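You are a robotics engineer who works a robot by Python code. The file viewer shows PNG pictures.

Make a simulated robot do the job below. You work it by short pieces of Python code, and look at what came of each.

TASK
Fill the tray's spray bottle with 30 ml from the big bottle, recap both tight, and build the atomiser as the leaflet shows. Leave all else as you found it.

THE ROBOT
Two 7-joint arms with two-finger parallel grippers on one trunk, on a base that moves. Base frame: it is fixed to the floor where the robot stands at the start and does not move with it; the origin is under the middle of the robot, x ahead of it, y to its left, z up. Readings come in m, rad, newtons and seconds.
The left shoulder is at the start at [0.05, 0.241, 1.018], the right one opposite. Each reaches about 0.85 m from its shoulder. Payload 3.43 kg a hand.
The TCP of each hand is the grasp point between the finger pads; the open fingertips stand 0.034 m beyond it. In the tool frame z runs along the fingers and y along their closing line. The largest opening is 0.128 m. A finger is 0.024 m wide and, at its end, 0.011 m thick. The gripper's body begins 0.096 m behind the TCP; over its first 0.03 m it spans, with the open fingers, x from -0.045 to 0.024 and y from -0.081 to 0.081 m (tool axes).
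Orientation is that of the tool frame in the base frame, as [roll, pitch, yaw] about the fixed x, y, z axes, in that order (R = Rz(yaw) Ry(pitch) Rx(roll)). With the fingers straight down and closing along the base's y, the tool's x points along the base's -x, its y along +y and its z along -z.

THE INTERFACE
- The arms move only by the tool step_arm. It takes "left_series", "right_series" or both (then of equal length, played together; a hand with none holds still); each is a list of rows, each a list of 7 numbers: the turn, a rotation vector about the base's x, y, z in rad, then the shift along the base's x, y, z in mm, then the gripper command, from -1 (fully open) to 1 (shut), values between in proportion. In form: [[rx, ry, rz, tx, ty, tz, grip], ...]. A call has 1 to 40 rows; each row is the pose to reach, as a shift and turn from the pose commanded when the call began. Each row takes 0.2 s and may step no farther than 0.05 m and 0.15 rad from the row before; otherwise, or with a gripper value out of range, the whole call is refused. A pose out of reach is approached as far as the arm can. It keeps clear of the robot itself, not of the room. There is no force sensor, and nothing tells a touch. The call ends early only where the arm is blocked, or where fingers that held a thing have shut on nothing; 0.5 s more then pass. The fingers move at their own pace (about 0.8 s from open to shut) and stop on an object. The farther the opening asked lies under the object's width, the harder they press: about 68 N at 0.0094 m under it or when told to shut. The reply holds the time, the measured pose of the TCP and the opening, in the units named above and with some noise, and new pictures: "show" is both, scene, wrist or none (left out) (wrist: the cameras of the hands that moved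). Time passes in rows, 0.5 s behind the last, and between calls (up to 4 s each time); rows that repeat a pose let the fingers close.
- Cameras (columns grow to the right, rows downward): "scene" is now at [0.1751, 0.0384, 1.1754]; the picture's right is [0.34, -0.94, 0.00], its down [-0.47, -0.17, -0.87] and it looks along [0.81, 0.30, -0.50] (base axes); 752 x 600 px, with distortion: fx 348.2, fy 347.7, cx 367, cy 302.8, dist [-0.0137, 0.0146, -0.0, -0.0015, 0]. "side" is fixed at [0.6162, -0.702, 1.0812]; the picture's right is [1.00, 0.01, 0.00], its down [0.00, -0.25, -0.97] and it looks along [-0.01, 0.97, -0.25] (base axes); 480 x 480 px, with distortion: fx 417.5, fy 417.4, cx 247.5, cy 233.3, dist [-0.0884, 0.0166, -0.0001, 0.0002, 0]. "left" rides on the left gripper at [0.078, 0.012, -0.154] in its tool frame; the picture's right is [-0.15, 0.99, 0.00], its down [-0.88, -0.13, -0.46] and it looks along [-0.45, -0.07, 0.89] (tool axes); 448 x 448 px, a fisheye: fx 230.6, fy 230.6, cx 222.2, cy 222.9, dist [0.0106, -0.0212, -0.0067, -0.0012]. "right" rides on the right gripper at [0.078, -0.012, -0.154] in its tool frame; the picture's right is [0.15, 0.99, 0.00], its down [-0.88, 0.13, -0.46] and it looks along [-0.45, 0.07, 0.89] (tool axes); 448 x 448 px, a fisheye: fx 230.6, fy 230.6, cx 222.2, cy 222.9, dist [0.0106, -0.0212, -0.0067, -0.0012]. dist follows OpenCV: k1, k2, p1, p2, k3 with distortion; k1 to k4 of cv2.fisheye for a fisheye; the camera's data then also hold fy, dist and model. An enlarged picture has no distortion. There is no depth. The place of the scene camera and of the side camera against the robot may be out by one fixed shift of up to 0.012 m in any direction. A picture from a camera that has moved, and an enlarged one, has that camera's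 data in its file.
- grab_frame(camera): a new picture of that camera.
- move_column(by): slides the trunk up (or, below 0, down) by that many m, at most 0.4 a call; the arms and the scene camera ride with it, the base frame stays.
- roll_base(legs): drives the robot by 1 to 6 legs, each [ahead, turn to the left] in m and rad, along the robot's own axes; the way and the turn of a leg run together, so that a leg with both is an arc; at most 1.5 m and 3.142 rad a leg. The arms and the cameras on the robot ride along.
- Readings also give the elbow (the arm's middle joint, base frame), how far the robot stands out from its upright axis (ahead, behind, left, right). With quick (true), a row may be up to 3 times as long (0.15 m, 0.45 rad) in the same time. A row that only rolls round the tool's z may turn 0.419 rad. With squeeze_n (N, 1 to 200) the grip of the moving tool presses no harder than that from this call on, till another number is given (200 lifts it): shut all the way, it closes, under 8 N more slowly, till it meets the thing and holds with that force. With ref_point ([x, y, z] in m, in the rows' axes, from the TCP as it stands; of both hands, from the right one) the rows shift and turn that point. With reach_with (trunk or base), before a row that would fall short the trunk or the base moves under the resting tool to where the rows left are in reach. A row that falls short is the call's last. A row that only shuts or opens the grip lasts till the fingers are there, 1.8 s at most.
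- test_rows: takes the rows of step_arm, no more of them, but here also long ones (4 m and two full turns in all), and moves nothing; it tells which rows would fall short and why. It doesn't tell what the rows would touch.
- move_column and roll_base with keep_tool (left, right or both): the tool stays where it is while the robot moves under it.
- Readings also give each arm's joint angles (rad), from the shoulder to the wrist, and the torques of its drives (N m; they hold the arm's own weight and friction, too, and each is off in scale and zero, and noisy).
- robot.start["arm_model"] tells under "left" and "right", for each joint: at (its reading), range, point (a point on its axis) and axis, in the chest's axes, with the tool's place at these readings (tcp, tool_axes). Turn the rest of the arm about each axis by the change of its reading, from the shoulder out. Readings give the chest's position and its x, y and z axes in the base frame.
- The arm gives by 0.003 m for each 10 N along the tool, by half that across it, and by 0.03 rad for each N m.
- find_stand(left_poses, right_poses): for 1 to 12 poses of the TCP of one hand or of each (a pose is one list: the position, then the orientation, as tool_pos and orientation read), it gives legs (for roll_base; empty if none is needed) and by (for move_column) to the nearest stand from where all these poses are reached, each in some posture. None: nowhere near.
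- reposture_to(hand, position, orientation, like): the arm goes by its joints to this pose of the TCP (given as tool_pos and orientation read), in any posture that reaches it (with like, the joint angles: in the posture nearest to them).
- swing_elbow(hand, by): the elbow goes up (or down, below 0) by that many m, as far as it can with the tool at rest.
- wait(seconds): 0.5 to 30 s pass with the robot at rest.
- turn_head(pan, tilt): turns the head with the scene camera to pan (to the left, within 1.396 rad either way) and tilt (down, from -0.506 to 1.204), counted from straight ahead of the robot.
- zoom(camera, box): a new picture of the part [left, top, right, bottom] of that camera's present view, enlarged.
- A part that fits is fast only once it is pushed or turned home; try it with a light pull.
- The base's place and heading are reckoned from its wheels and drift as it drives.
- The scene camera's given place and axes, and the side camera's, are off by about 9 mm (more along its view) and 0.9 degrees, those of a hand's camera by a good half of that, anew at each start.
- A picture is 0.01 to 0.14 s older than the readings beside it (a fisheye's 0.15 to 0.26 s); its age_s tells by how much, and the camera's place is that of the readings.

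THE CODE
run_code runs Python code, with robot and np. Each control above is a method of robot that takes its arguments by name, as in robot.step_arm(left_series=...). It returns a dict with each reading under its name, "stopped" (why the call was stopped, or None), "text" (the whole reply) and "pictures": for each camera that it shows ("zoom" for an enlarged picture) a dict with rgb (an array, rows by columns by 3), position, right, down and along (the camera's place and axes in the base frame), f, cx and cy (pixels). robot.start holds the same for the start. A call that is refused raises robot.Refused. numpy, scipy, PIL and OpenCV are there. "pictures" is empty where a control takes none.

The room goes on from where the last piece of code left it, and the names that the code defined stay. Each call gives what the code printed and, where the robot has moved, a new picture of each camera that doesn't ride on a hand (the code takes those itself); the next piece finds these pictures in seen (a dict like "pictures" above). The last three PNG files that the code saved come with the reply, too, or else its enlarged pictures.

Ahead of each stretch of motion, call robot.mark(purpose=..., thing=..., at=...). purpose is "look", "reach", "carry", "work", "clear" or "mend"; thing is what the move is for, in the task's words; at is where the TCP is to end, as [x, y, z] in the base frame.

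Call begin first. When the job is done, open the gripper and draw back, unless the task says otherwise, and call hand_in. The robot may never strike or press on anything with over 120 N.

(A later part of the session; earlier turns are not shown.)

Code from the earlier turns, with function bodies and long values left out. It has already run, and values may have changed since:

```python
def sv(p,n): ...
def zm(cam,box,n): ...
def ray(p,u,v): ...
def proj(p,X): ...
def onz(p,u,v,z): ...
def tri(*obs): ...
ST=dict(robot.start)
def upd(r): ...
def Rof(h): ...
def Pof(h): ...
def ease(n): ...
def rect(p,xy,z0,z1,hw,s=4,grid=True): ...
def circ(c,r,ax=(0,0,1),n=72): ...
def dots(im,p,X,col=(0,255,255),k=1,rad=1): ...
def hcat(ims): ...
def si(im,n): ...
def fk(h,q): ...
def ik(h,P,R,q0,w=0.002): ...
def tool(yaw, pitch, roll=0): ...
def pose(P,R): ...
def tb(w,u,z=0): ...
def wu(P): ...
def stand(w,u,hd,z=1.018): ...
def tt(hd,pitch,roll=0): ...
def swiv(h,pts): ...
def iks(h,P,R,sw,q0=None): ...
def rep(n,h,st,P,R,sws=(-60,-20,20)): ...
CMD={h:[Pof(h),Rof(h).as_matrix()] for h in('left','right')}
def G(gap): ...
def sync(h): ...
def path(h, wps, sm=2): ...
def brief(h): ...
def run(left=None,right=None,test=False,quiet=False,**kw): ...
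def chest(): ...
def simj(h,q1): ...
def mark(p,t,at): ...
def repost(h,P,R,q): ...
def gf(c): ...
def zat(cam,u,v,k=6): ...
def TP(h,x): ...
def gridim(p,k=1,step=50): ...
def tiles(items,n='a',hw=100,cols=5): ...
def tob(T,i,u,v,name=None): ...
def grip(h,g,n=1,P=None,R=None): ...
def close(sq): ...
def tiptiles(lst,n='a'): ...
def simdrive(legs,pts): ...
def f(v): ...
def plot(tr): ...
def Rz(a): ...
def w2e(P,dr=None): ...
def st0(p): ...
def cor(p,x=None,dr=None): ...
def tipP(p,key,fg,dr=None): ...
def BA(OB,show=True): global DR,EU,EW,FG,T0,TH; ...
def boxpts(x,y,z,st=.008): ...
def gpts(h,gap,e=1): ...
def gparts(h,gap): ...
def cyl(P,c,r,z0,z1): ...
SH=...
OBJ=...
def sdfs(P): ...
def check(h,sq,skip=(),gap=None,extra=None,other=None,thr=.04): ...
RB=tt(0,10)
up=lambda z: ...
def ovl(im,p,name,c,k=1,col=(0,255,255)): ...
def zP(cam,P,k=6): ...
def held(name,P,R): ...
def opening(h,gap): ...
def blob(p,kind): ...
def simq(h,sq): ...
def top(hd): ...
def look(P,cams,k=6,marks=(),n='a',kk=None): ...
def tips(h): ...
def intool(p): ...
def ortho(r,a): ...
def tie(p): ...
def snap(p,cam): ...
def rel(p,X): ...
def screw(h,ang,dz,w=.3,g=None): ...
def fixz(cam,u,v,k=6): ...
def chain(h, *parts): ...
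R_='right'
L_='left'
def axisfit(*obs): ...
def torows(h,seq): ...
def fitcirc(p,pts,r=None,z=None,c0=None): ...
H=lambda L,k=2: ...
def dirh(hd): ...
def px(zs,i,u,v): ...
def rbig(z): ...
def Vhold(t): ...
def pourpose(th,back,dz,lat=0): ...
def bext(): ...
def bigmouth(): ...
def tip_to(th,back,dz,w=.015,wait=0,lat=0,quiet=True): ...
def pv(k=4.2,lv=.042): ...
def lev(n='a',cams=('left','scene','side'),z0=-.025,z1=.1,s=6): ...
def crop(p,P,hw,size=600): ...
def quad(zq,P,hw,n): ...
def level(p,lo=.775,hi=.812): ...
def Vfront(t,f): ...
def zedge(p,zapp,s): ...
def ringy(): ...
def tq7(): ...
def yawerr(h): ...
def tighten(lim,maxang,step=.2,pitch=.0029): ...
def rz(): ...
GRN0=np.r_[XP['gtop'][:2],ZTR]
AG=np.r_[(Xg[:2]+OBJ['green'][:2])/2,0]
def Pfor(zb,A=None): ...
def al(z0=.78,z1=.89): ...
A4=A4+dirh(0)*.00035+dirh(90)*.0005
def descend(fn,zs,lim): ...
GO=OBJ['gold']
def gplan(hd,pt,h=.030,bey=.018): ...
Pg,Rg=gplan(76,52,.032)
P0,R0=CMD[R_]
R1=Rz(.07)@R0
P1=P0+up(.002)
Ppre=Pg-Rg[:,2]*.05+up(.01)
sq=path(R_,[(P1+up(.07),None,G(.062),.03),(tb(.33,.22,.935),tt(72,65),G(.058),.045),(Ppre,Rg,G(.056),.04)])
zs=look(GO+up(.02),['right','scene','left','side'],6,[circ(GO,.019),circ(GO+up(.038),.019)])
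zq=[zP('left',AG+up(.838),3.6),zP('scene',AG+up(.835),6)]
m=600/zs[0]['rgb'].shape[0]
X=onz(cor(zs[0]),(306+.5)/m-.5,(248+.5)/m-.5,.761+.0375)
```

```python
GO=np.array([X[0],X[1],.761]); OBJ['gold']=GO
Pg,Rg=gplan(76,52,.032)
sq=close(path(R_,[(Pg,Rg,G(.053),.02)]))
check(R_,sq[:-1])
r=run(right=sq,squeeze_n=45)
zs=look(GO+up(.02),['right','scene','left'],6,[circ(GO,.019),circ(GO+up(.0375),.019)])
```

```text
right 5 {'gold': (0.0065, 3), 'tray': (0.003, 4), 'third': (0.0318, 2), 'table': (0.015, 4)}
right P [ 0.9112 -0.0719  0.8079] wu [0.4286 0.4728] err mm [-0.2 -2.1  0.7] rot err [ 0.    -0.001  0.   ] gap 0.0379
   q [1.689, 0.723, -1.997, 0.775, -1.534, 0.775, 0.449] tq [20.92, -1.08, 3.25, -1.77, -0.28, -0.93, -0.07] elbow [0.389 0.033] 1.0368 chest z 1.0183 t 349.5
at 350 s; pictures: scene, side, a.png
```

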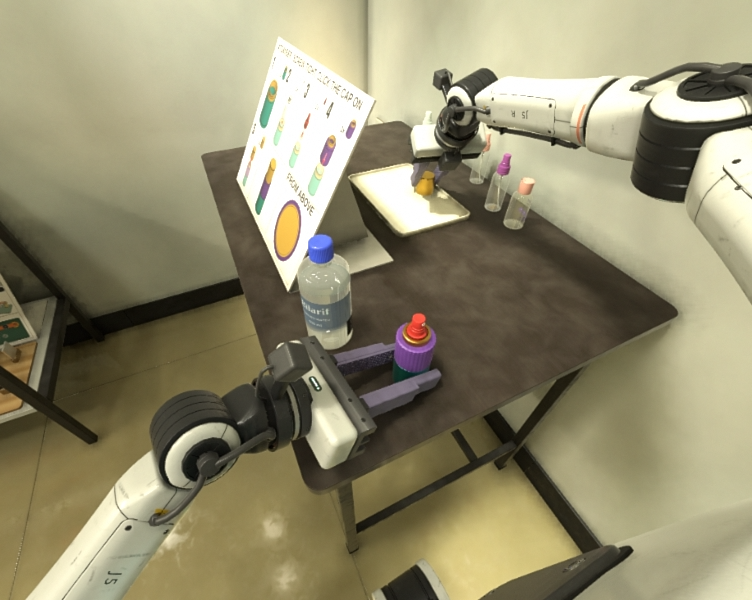

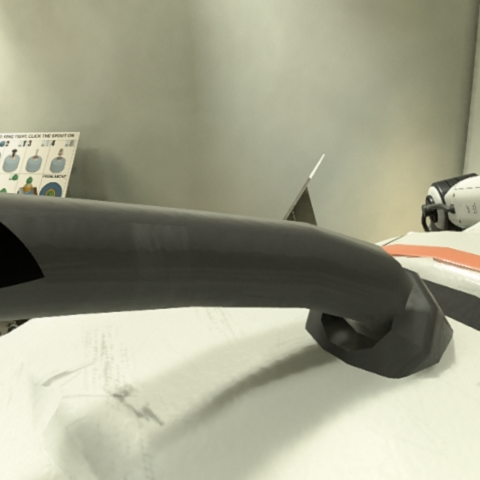

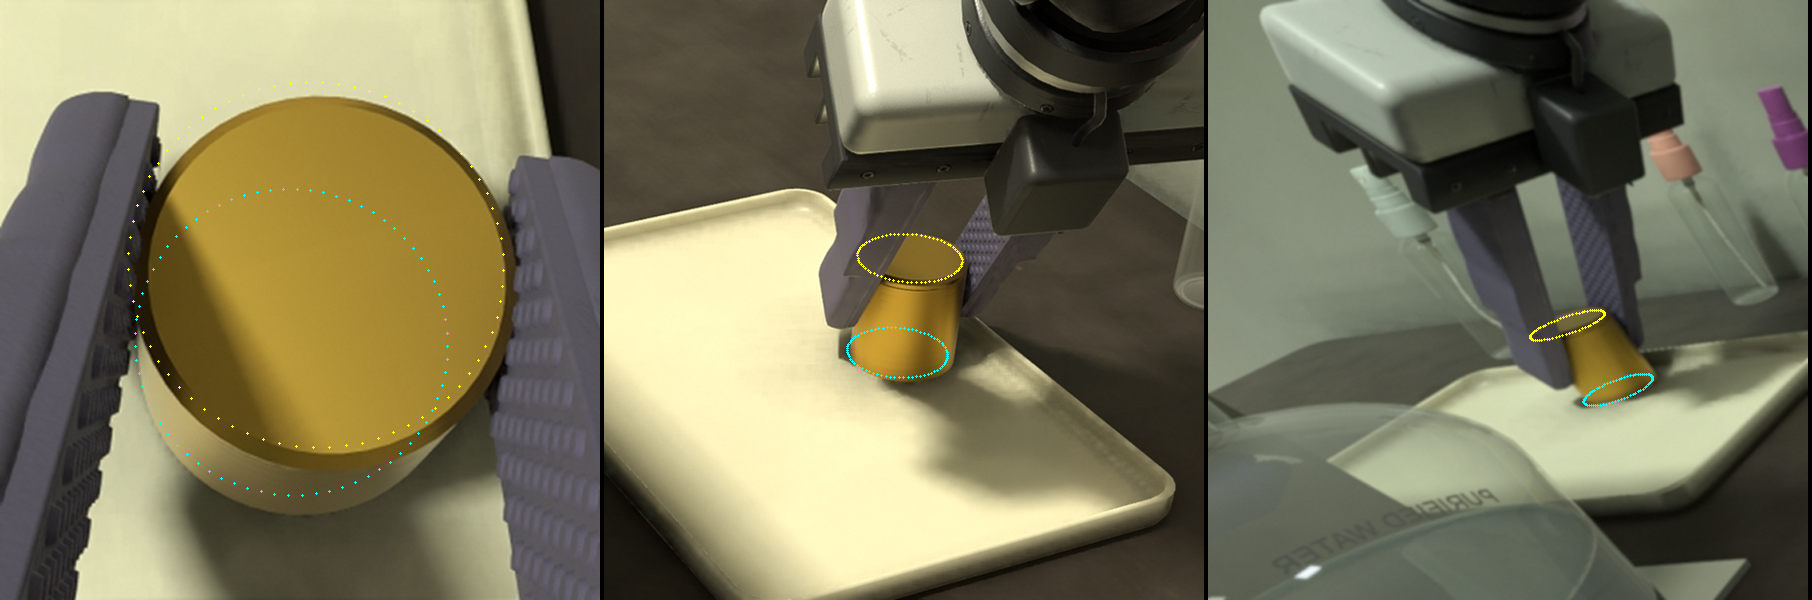

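```python
Xt=onz(*px(zs,0,325,283),.761+.0372); Xb=np.array([Xt[0],Xt[1],.761]); print(Xb-GO)
CBt=rel(zs[0],Xb); print(CBt, (GO-Pg)@Rg)
```

```text
[ 0.0001 -0.0023  0.    ]
[-0.0207 -0.0002  0.0431] [-0.0197  0.      0.0432]
at 350 s; pictures: none, as the robot has not moved
```

```python
CBt=np.array([-.0207,0,.0431])
Xc=held('gold',Pg,Rg); OBJ.pop('gold')
Rc2=tt(160,52)
def Pcap(zb,A): return A+up(zb)-Rc2@CBt
A5=A4+dirh(103)*.0008
sq=path(R_,[(Pg+up(.04)-dirh(76)*.008,Rg,1.,.02),(tb(.37,.30,.94),tt(95,52),1.,.04),(Pcap(.897,A5),Rc2,1.,.04,.12),(Pcap(.882,A5),Rc2,1.,.008),(Pcap(.857,A5),Rc2,1.,.008)])
check(R_,sq,gap=.038,extra=Xc); simq(R_,sq)
print([ (np.round(wu(p+R@CBt)-wu(AG),4),round((p+R@CBt)[2],4)) for p,R,g in sq[-10:]])
mark('carry','gold cap',Pcap(.843,A5))
r=run(right=sq)
zq=al(.80,.91)
```

```text
right 24 {'table': (0.0081, 0), 'tray': (-0.0039, 0), 'third': (0.0321, 0), 'spray': (0.0074, 23), 'purple': (0.0056, 23)}
q [ 2.19  1.56 -1.9   2.35 -1.13  1.15 -0.38] 0.0
[(array([0.0581, 0.0699]), np.float64(0.8959)), (array([0.0375, 0.0457]), np.float64(0.8963)), (array([0.0171, 0.0215]), np.float64(0.8966)), (array([0.0034, 0.0051]), np.float64(0.8943)), (array([-0.0003,  0.0007]), np.float64(0.8881)), (array([-0.0003,  0.0007]), np.float64(0.8803)), (array([-0.0003,  0.0007]), np.float64(0.8726)), (array([-0.0003,  0.0007]), np.float64(0.8649)), (array([-0.0003,  0.0007]), np.float64(0.8591)), (array([-0.0003,  0.0007]), np.float64(0.857))]
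right P [ 0.5871 -0.414   0.9057] wu [0.1779 0.0738] err mm [ 0.2 -1.4  2. ] rot err [ 0.003  0.    -0.004] gap 0.0379
   q [2.11, 1.559, -1.815, 2.349, -1.127, 1.15, -0.374] tq [6.71, -5.88, 3.86, -0.53, 0.03, -1.06, -0.03] elbow [ 0.525 -0.18 ] 1.0261 chest z 1.0176 t 354.6
at 355 s; pictures: scene, side, b.png
```

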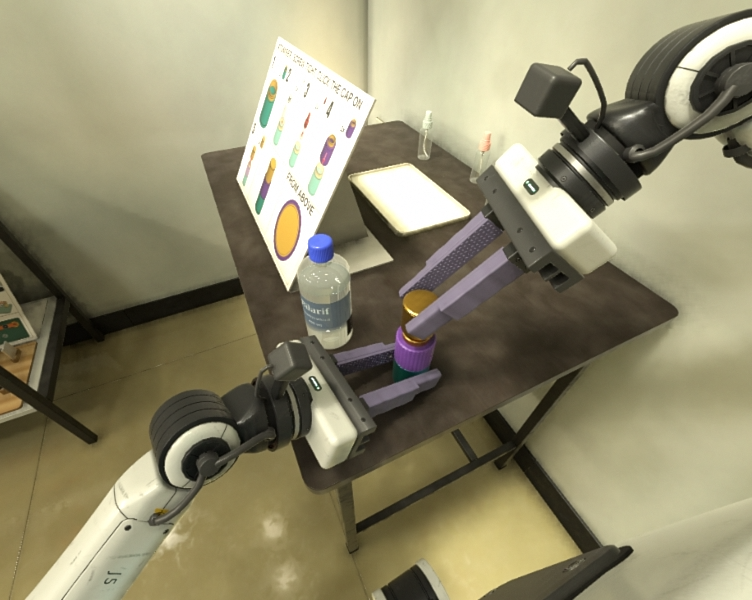

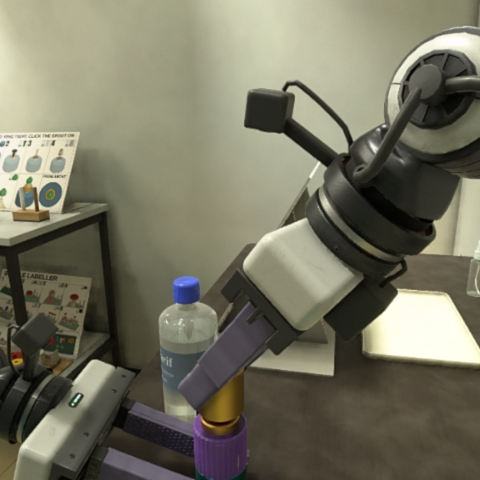

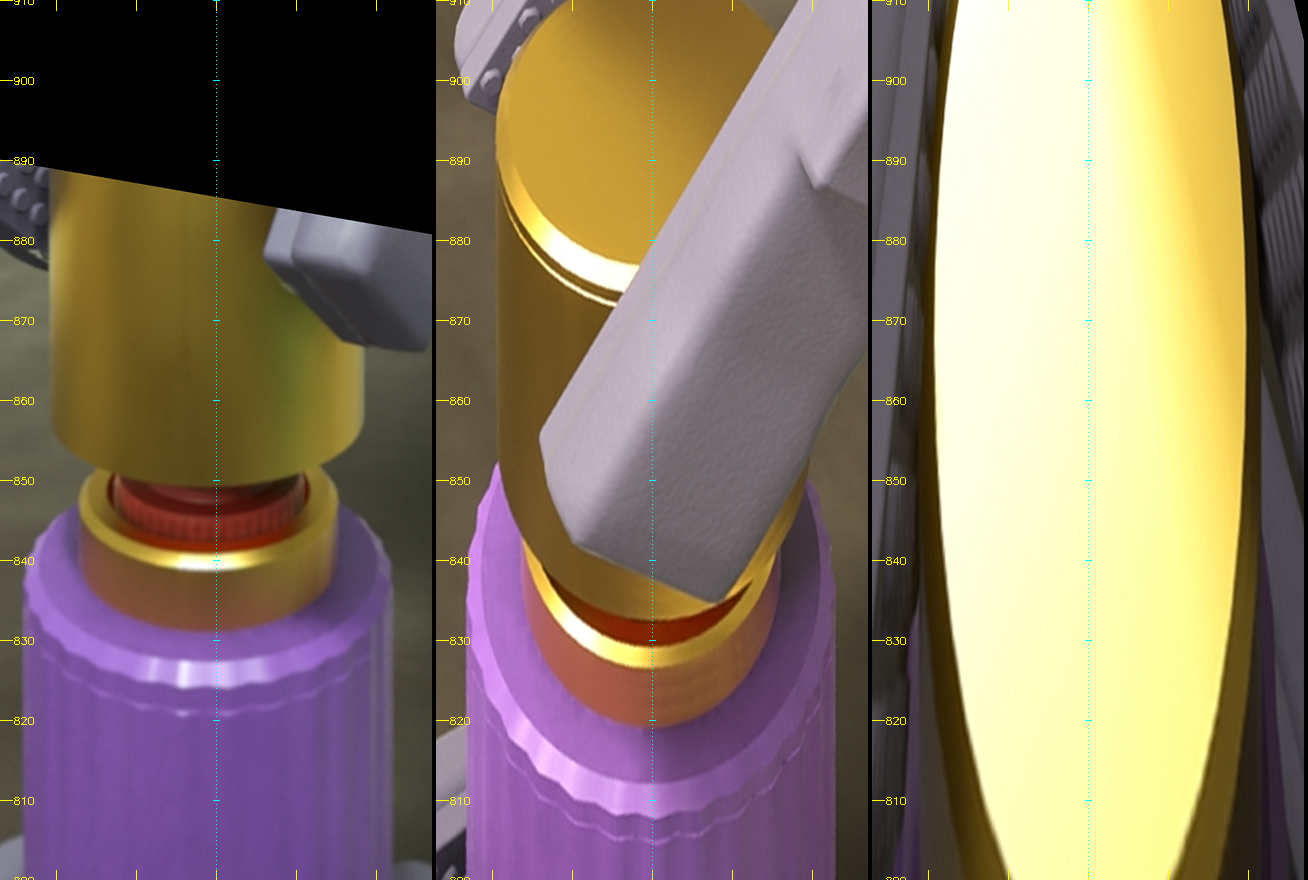

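```python
def al2(z0=.81,z1=.90):
    zq=[zP('left',AG+up(.855),3.6),zP('scene',AG+up(.85),6),zP('side',AG+up(.86),6)]
    si(hcat([rect(cor(p),AG,z0,z1,.027,8) for p in zq]),'b'); return zq
zq=al2()
```

```text
at 355 s; pictures: b.png
```

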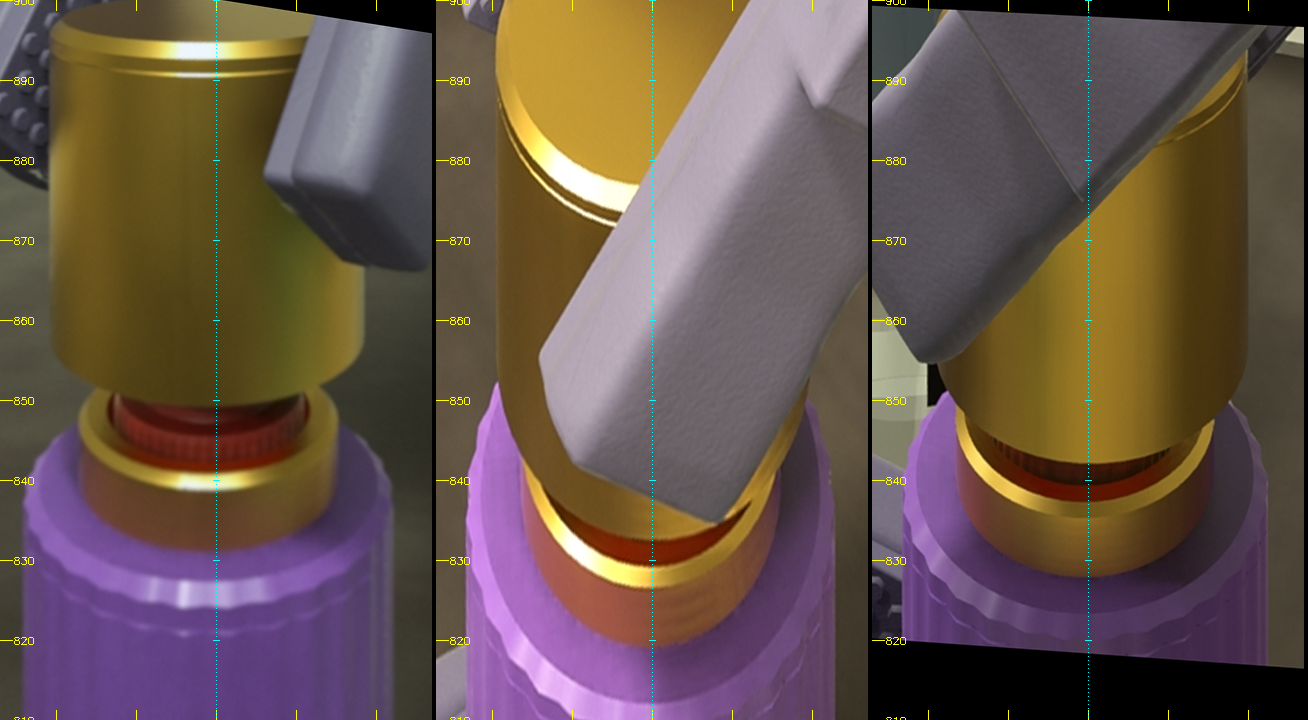

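```python
A6=A5-dirh(15)*.0008
mark('work','gold cap',Pcap(.838,A6))
z=descend(lambda z:Pcap(z,A6),[.850,.845,.841,.838],lambda t:t[5]>.9)
zq=al2()
```

```text
0.85 err [-0.3  0.5  1.7] [6.75, -5.65, 3.68, -0.71, 0.02, -0.92, -0.02]
0.845 err [0.6 0.8 1.6] [6.51, -5.52, 3.72, -0.59, -0.05, -1.04, -0.04]
0.841 err [-0.3  0.7  2.5] [5.49, -4.16, 3.06, -0.26, -0.2, -0.3, -0.12]
0.838 err [-0.3  0.6  5.3] [2.85, -4.52, 1.71, -0.07, -0.6, 0.39, -0.15]
at 357 s; pictures: scene, side, b.png
```

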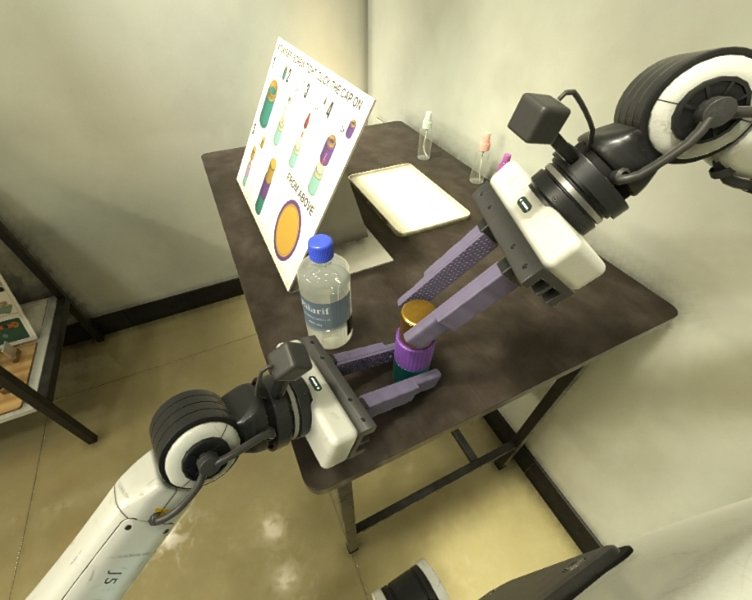

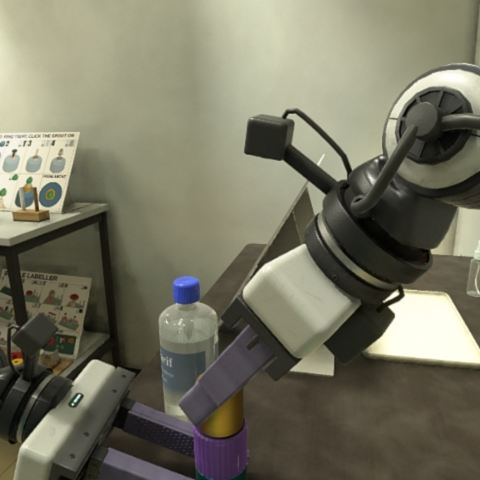

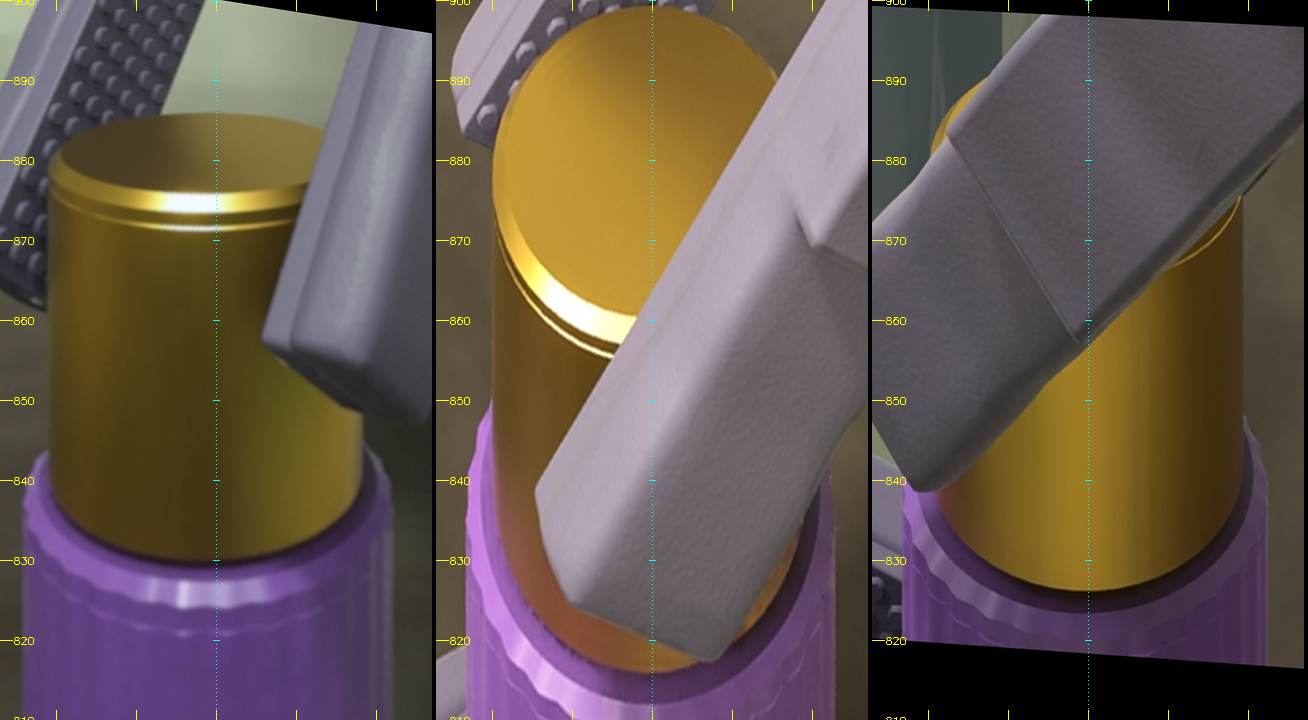

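```python
def capz():
    p=zP('left',AG+up(.855),3.6); im=rect(cor(p),AG,.81,.90,.027,8,grid=False).astype(float)
    col=im[:,195:222].mean(1); b=col.sum(1)
    def pk(a,c): w=np.maximum(b[a:c]-(b[a:c].max()*.8),0); return a+(w*np.arange(c-a)).sum()/w.sum()
    vt=pk(150,260); vs=pk(575,625)
    return round((vs-vt)/8,2)
c0=capz(); print('start',c0)
for z in [.835,.832,.829]:
    run(right=[(Pcap(z,A6),Rc2,1.)],quiet=True); c=capz(); print(z,np.round((Pof(R_)-CMD[R_][0])*1e3,1),ST['right_joint torques'],c)
    if c<c0-.9: break
zq=al2()
```

```text
start 48.72
0.835 [-0.2 -1.2  6.6] [1.86, -4.75, 0.67, 0.72, -0.49, 1.29, -0.07] 47.53
at 357 s; pictures: scene, side, b.png
```

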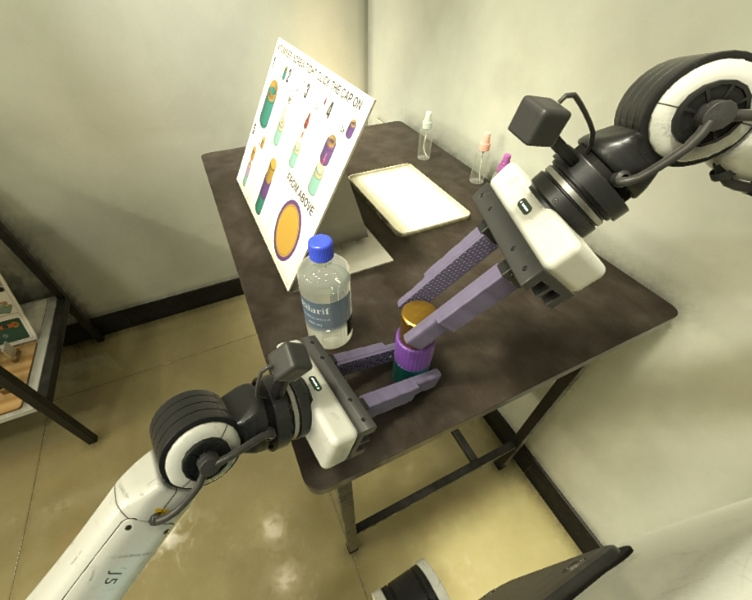

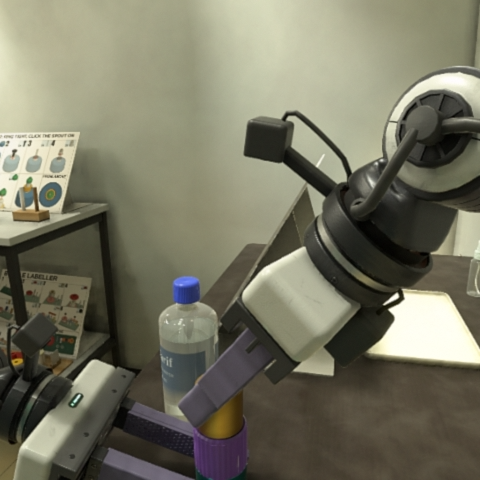

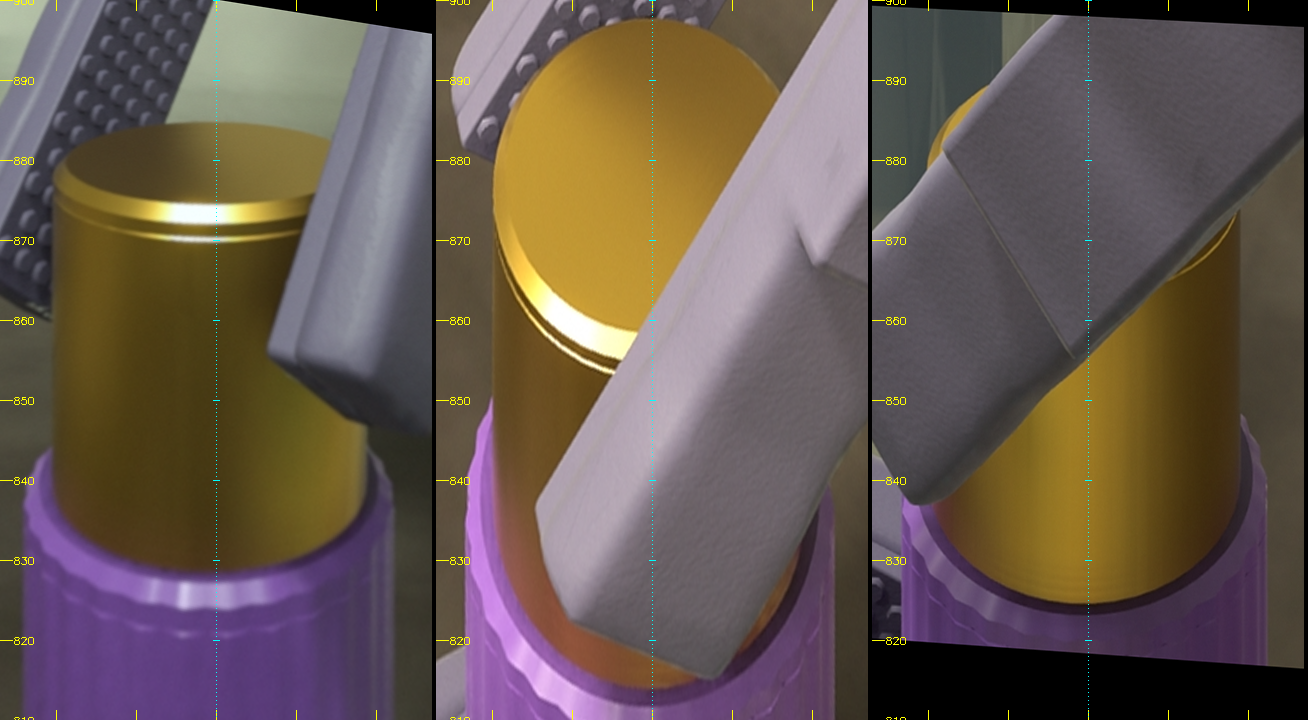

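```python
run(right=[(Pcap(.8325,A6),Rc2,1.)],quiet=True); print(np.round((Pof(R_)-CMD[R_][0])*1e3,1),ST['right_joint torques'],capz())
for z in [.8405,.8417,.8429]:
    run(right=([(Pcap(.838,A6),Rc2,1.)] if z<.841 else [])+[(Pcap(z,A6),Rc2,1.)],quiet=True); t=ST['right_joint torques']; print(z,np.round((Pof(R_)-CMD[R_][0])*1e3,1),t,capz(),'L',np.round((Pof(L_)-CMD[L_][0])*1e3,1),ST['left_joint torques'])
    if t[5]<-1.6: break
zq=al2()
```

```text
[-0.2 -1.4  9. ] [-0.87, -4.93, -0.54, 0.96, -0.77, 1.71, -0.12] 47.38
0.8405 [-0.2 -1.   1.2] [5.43, -5.16, 3.88, -0.63, -0.05, -0.19, -0.05] 47.24 L [-1.6 -0.5 -0.2] [8.91, -3.96, 3.67, 5.86, 0.4, -0.89, 0.09]
0.8417 [-0.1 -1.  -0. ] [7.18, -5.48, 4.15, -0.64, 0.1, -0.52, -0.07] 47.21 L [ 0.  -1.4 -0.1] [8.44, -3.78, 3.86, 5.61, 0.42, -1.19, 0.01]
0.8429 [ 0.9 -0.2  0.3] [8.83, -5.28, 4.67, -1.05, 0.29, -1.18, -0.04] 47.54 L [-1.3 -1.2  1.9] [8.54, -2.79, 3.7, 4.74, 0.25, -0.63, -0.01]
at 359 s; pictures: scene, side, b.png
```

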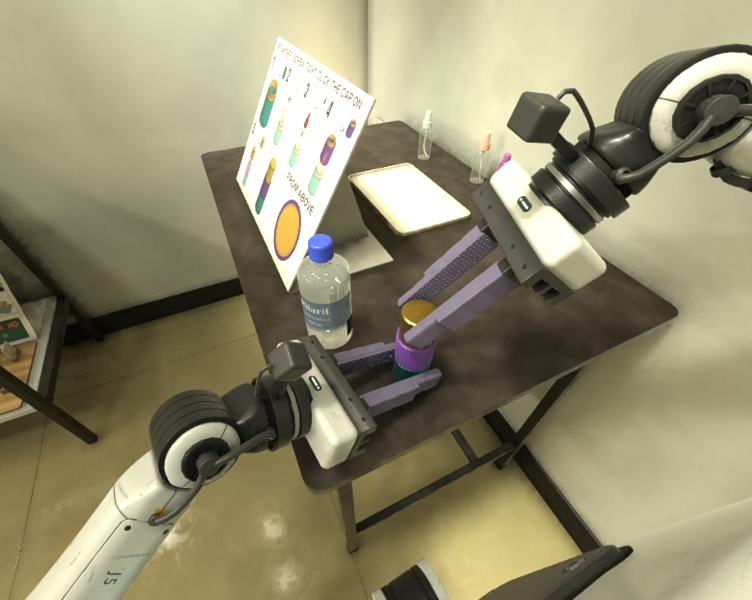

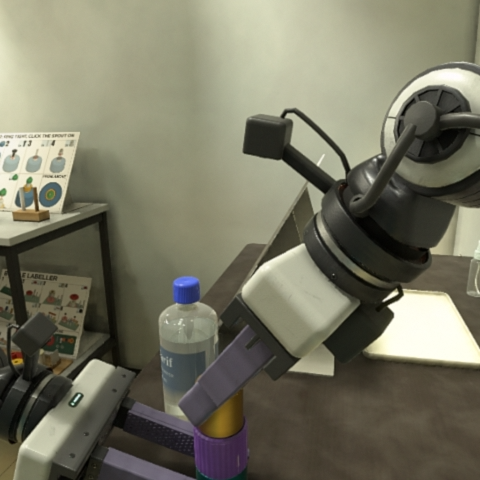

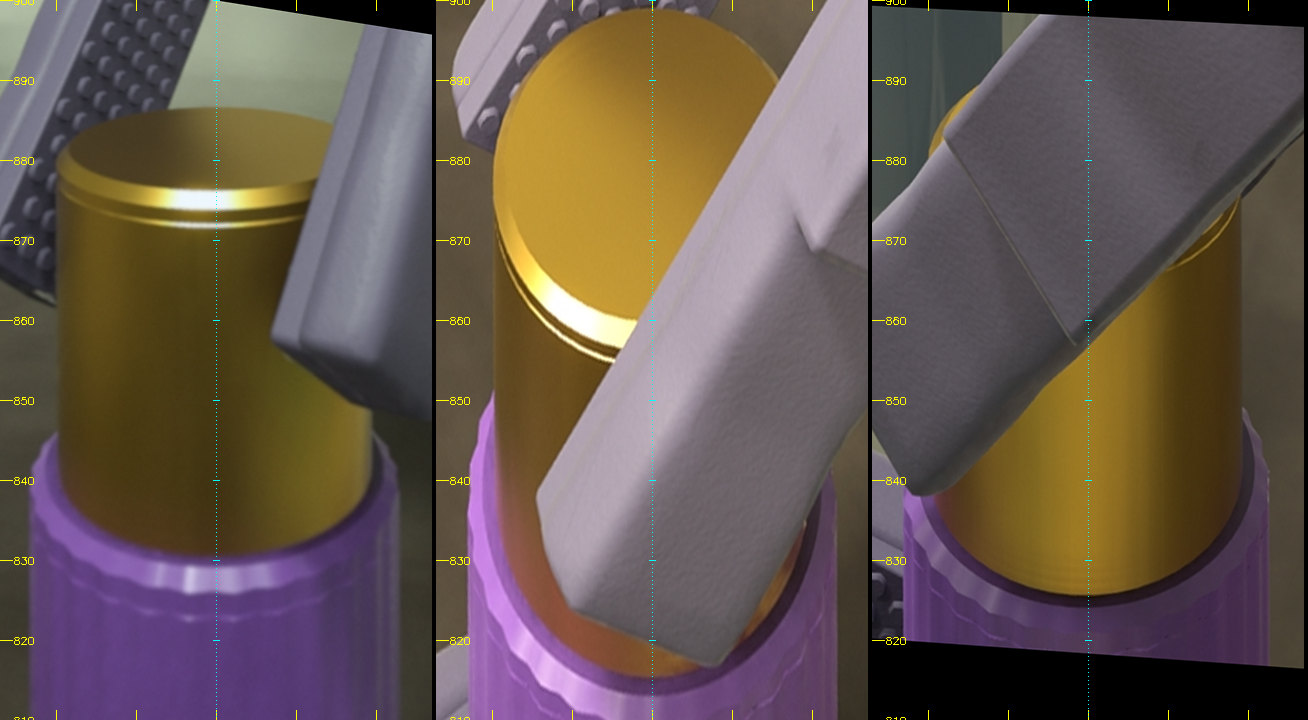

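```python
z=.8446
run(right=[(Pcap(z,A6),Rc2,1.)],quiet=True); t=ST['right_joint torques']; print(z,np.round((Pof(R_)-CMD[R_][0])*1e3,1),t,capz(),'L',np.round((Pof(L_)-CMD[L_][0])*1e3,1),ST['left_joint torques'])
zq=al2()
```

```text
0.8446 [ 0.8 -0.2  0.3] [9.75, -5.14, 5.36, -1.38, 0.47, -1.73, 0.0] 48.36 L [-0.1 -0.6  2.4] [7.76, -1.71, 2.92, 3.92, 0.06, -0.15, 0.02]
at 360 s; pictures: scene, side, b.png
```

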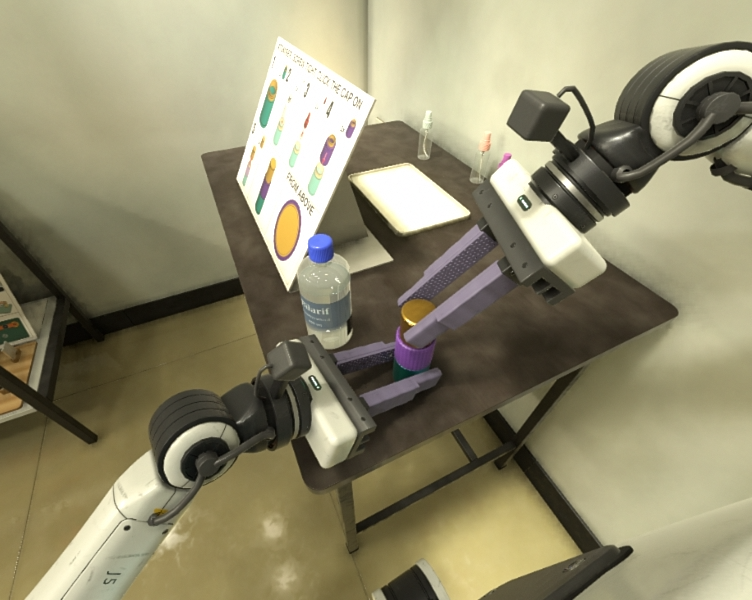

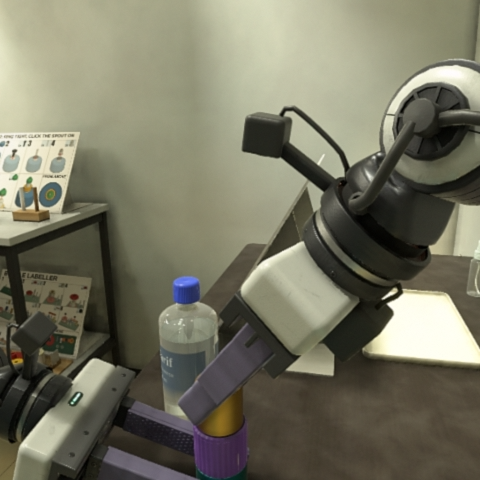

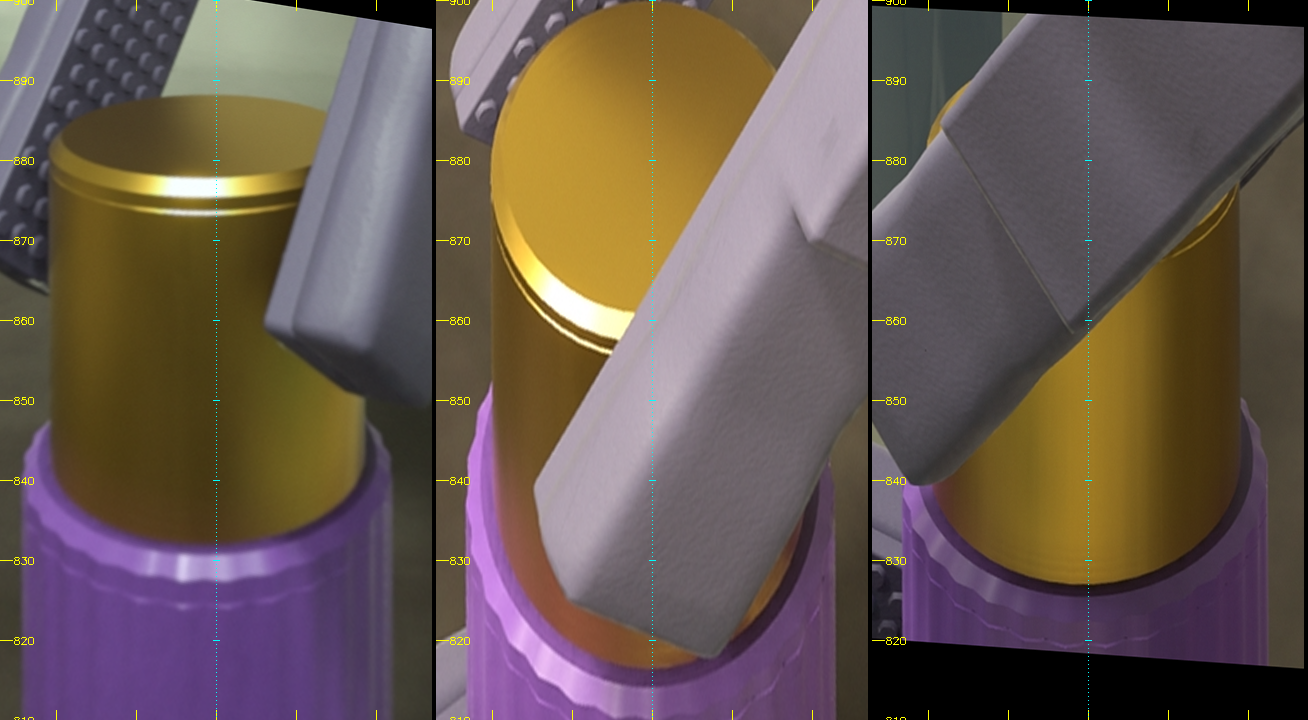

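```python
print(GRN0,wu(GRN0))
for k in('spray','green','purple'): OBJ.pop(k,None)
SH['atom']=[(.0228,0,.083),(.0195,.083,.122)]
Pn=Pcap(.8413,A6)   # TCP with the atomiser standing on the table
OBJ['atom']=A6+up(.758); Xa=held('atom',Pn,Rc2); ABt=(OBJ['atom']-Pn)@Rc2; OBJ.pop('atom')
TG=tb(.350,.525,.761); Rt=tt(84,52); Pt=TG-Rt@ABt
PL0,RL0=CMD[L_]; PB=OBJ['big']+up(.08)
sqL=path(L_,[(PL0-dirh(8)*.05+up(.012),RL0,G(.075),.025),(tb(.01,.10,.835),RB,G(.088),.035),(tb(.005,.188,.845),RB,G(.088),.035),(PB,RB,G(.088),.025)])
sqR=path(R_,[(CMD[R_][0]+up(.03)+dirh(8)*.035,None,1.,.015),(tb(.345,.22,Pn[2]+.04),tt(110,52),1.,.035),(Pt+up(.035),Rt,1.,.035),(Pt+up(.006),Rt,1.,.012)])
check(L_,sqL,other=sqR); check(R_,sqR,gap=.038,extra=Xa,other=sqL)
run(left=sqL,right=sqR,test=True); simq(R_,sqR); simq(L_,sqL)
```

```text
[0.8369 0.0068 0.761 ] [0.3403 0.5354]
left 14 {'table': (0.0069, 0), 'big': (0.0118, 11), 'leaflet': (0.0386, 13)}
right 24 {'table': (0.0058, 0), 'otherhand': (0.0015, 0), 'tray': (-0.003, 23), 'leaflet': (0.032, 23)}
24 every row is in reach
q [ 1.73  0.46 -1.77  0.43 -1.49  0.99  0.15] 0.0
q [ 0.72  0.17 -0.75  1.49 -1.43  0.99 -1.03] 0.0
at 360 s; pictures: scene, side
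```

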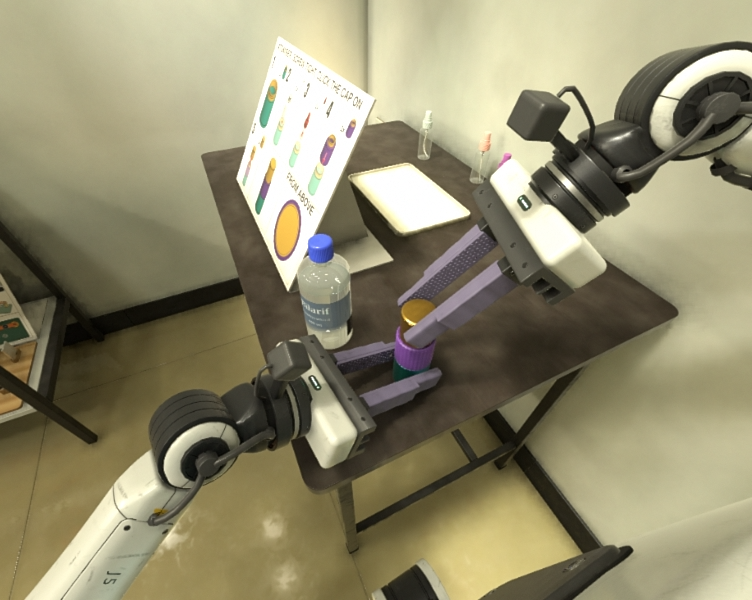

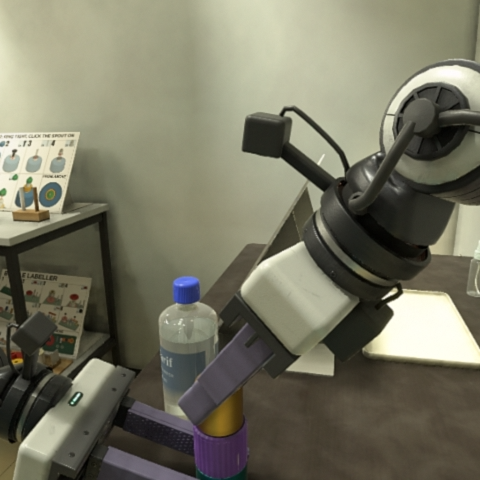

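```python
TG=tb(.352,.515,.761); Pt=TG-Rt@ABt
mark('clear','atomiser base',PL0)
r=run(left=grip(L_,G(.07)),quiet=True)
sqL=path(L_,[(PL0-dirh(8)*.05+up(.012),RL0,G(.075),.02),(tb(.01,.10,.835),RB,G(.088),.025),(tb(.005,.188,.845),RB,G(.088),.025),(PB,RB,G(.088),.018)])
sqR=path(R_,[(CMD[R_][0]+up(.03)+dirh(8)*.035,None,1.,.015),(tb(.345,.22,Pn[2]+.04),tt(110,52),1.,.035),(Pt+up(.035),Rt,1.,.035),(Pt+up(.006),Rt,1.,.012)],sm=3)
check(L_,sqL,other=sqR); check(R_,sqR,gap=.038,extra=Xa,other=sqL)
mark('carry','atomiser',Pt)
r=run(left=sqL,right=sqR)
zs=look(TG+up(.04),['right','scene'],4,[circ(TG,.0226)])
si(hcat([gf('left')['rgb'],gf('right')['rgb']]),'c')
```

```text
left 18 {'table': (0.0066, 0), 'big': (0.0116, 14), 'leaflet': (0.0386, 17)}
right 24 {'table': (0.0051, 0), 'otherhand': (0.012, 0), 'tray': (-0.003, 23), 'leaflet': (0.034, 23)}
left P [ 0.5322 -0.2859  0.838 ] wu [0.0989 0.1886] err mm [ 1.5 -0.7 -0. ] rot err [0.002 0.002 0.002] gap 0.0883
   q [0.733, 0.182, -0.78, 1.487, -1.407, 0.963, -1.028] tq [12.35, -2.19, 4.69, 4.79, 0.77, -0.54, 0.04] elbow [-0.319 -0.038] 0.7996 chest z 1.017 t 365.5
right P [ 0.8432 -0.0253  0.8968] wu [0.3528 0.5051] err mm [ 1.9 -0.1 -0.2] rot err [ 0.004 -0.006  0.001] gap 0.0379
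   q [1.751, 0.553, -1.789, 0.609, -1.543, 0.974, 0.253] tq [24.26, -0.94, 3.25, -0.58, -0.23, -1.32, -0.05] elbow [0.346 0.057] 1.0631 chest z 1.017 t 365.5
at 366 s; pictures: scene, side, a.png, c.png
```

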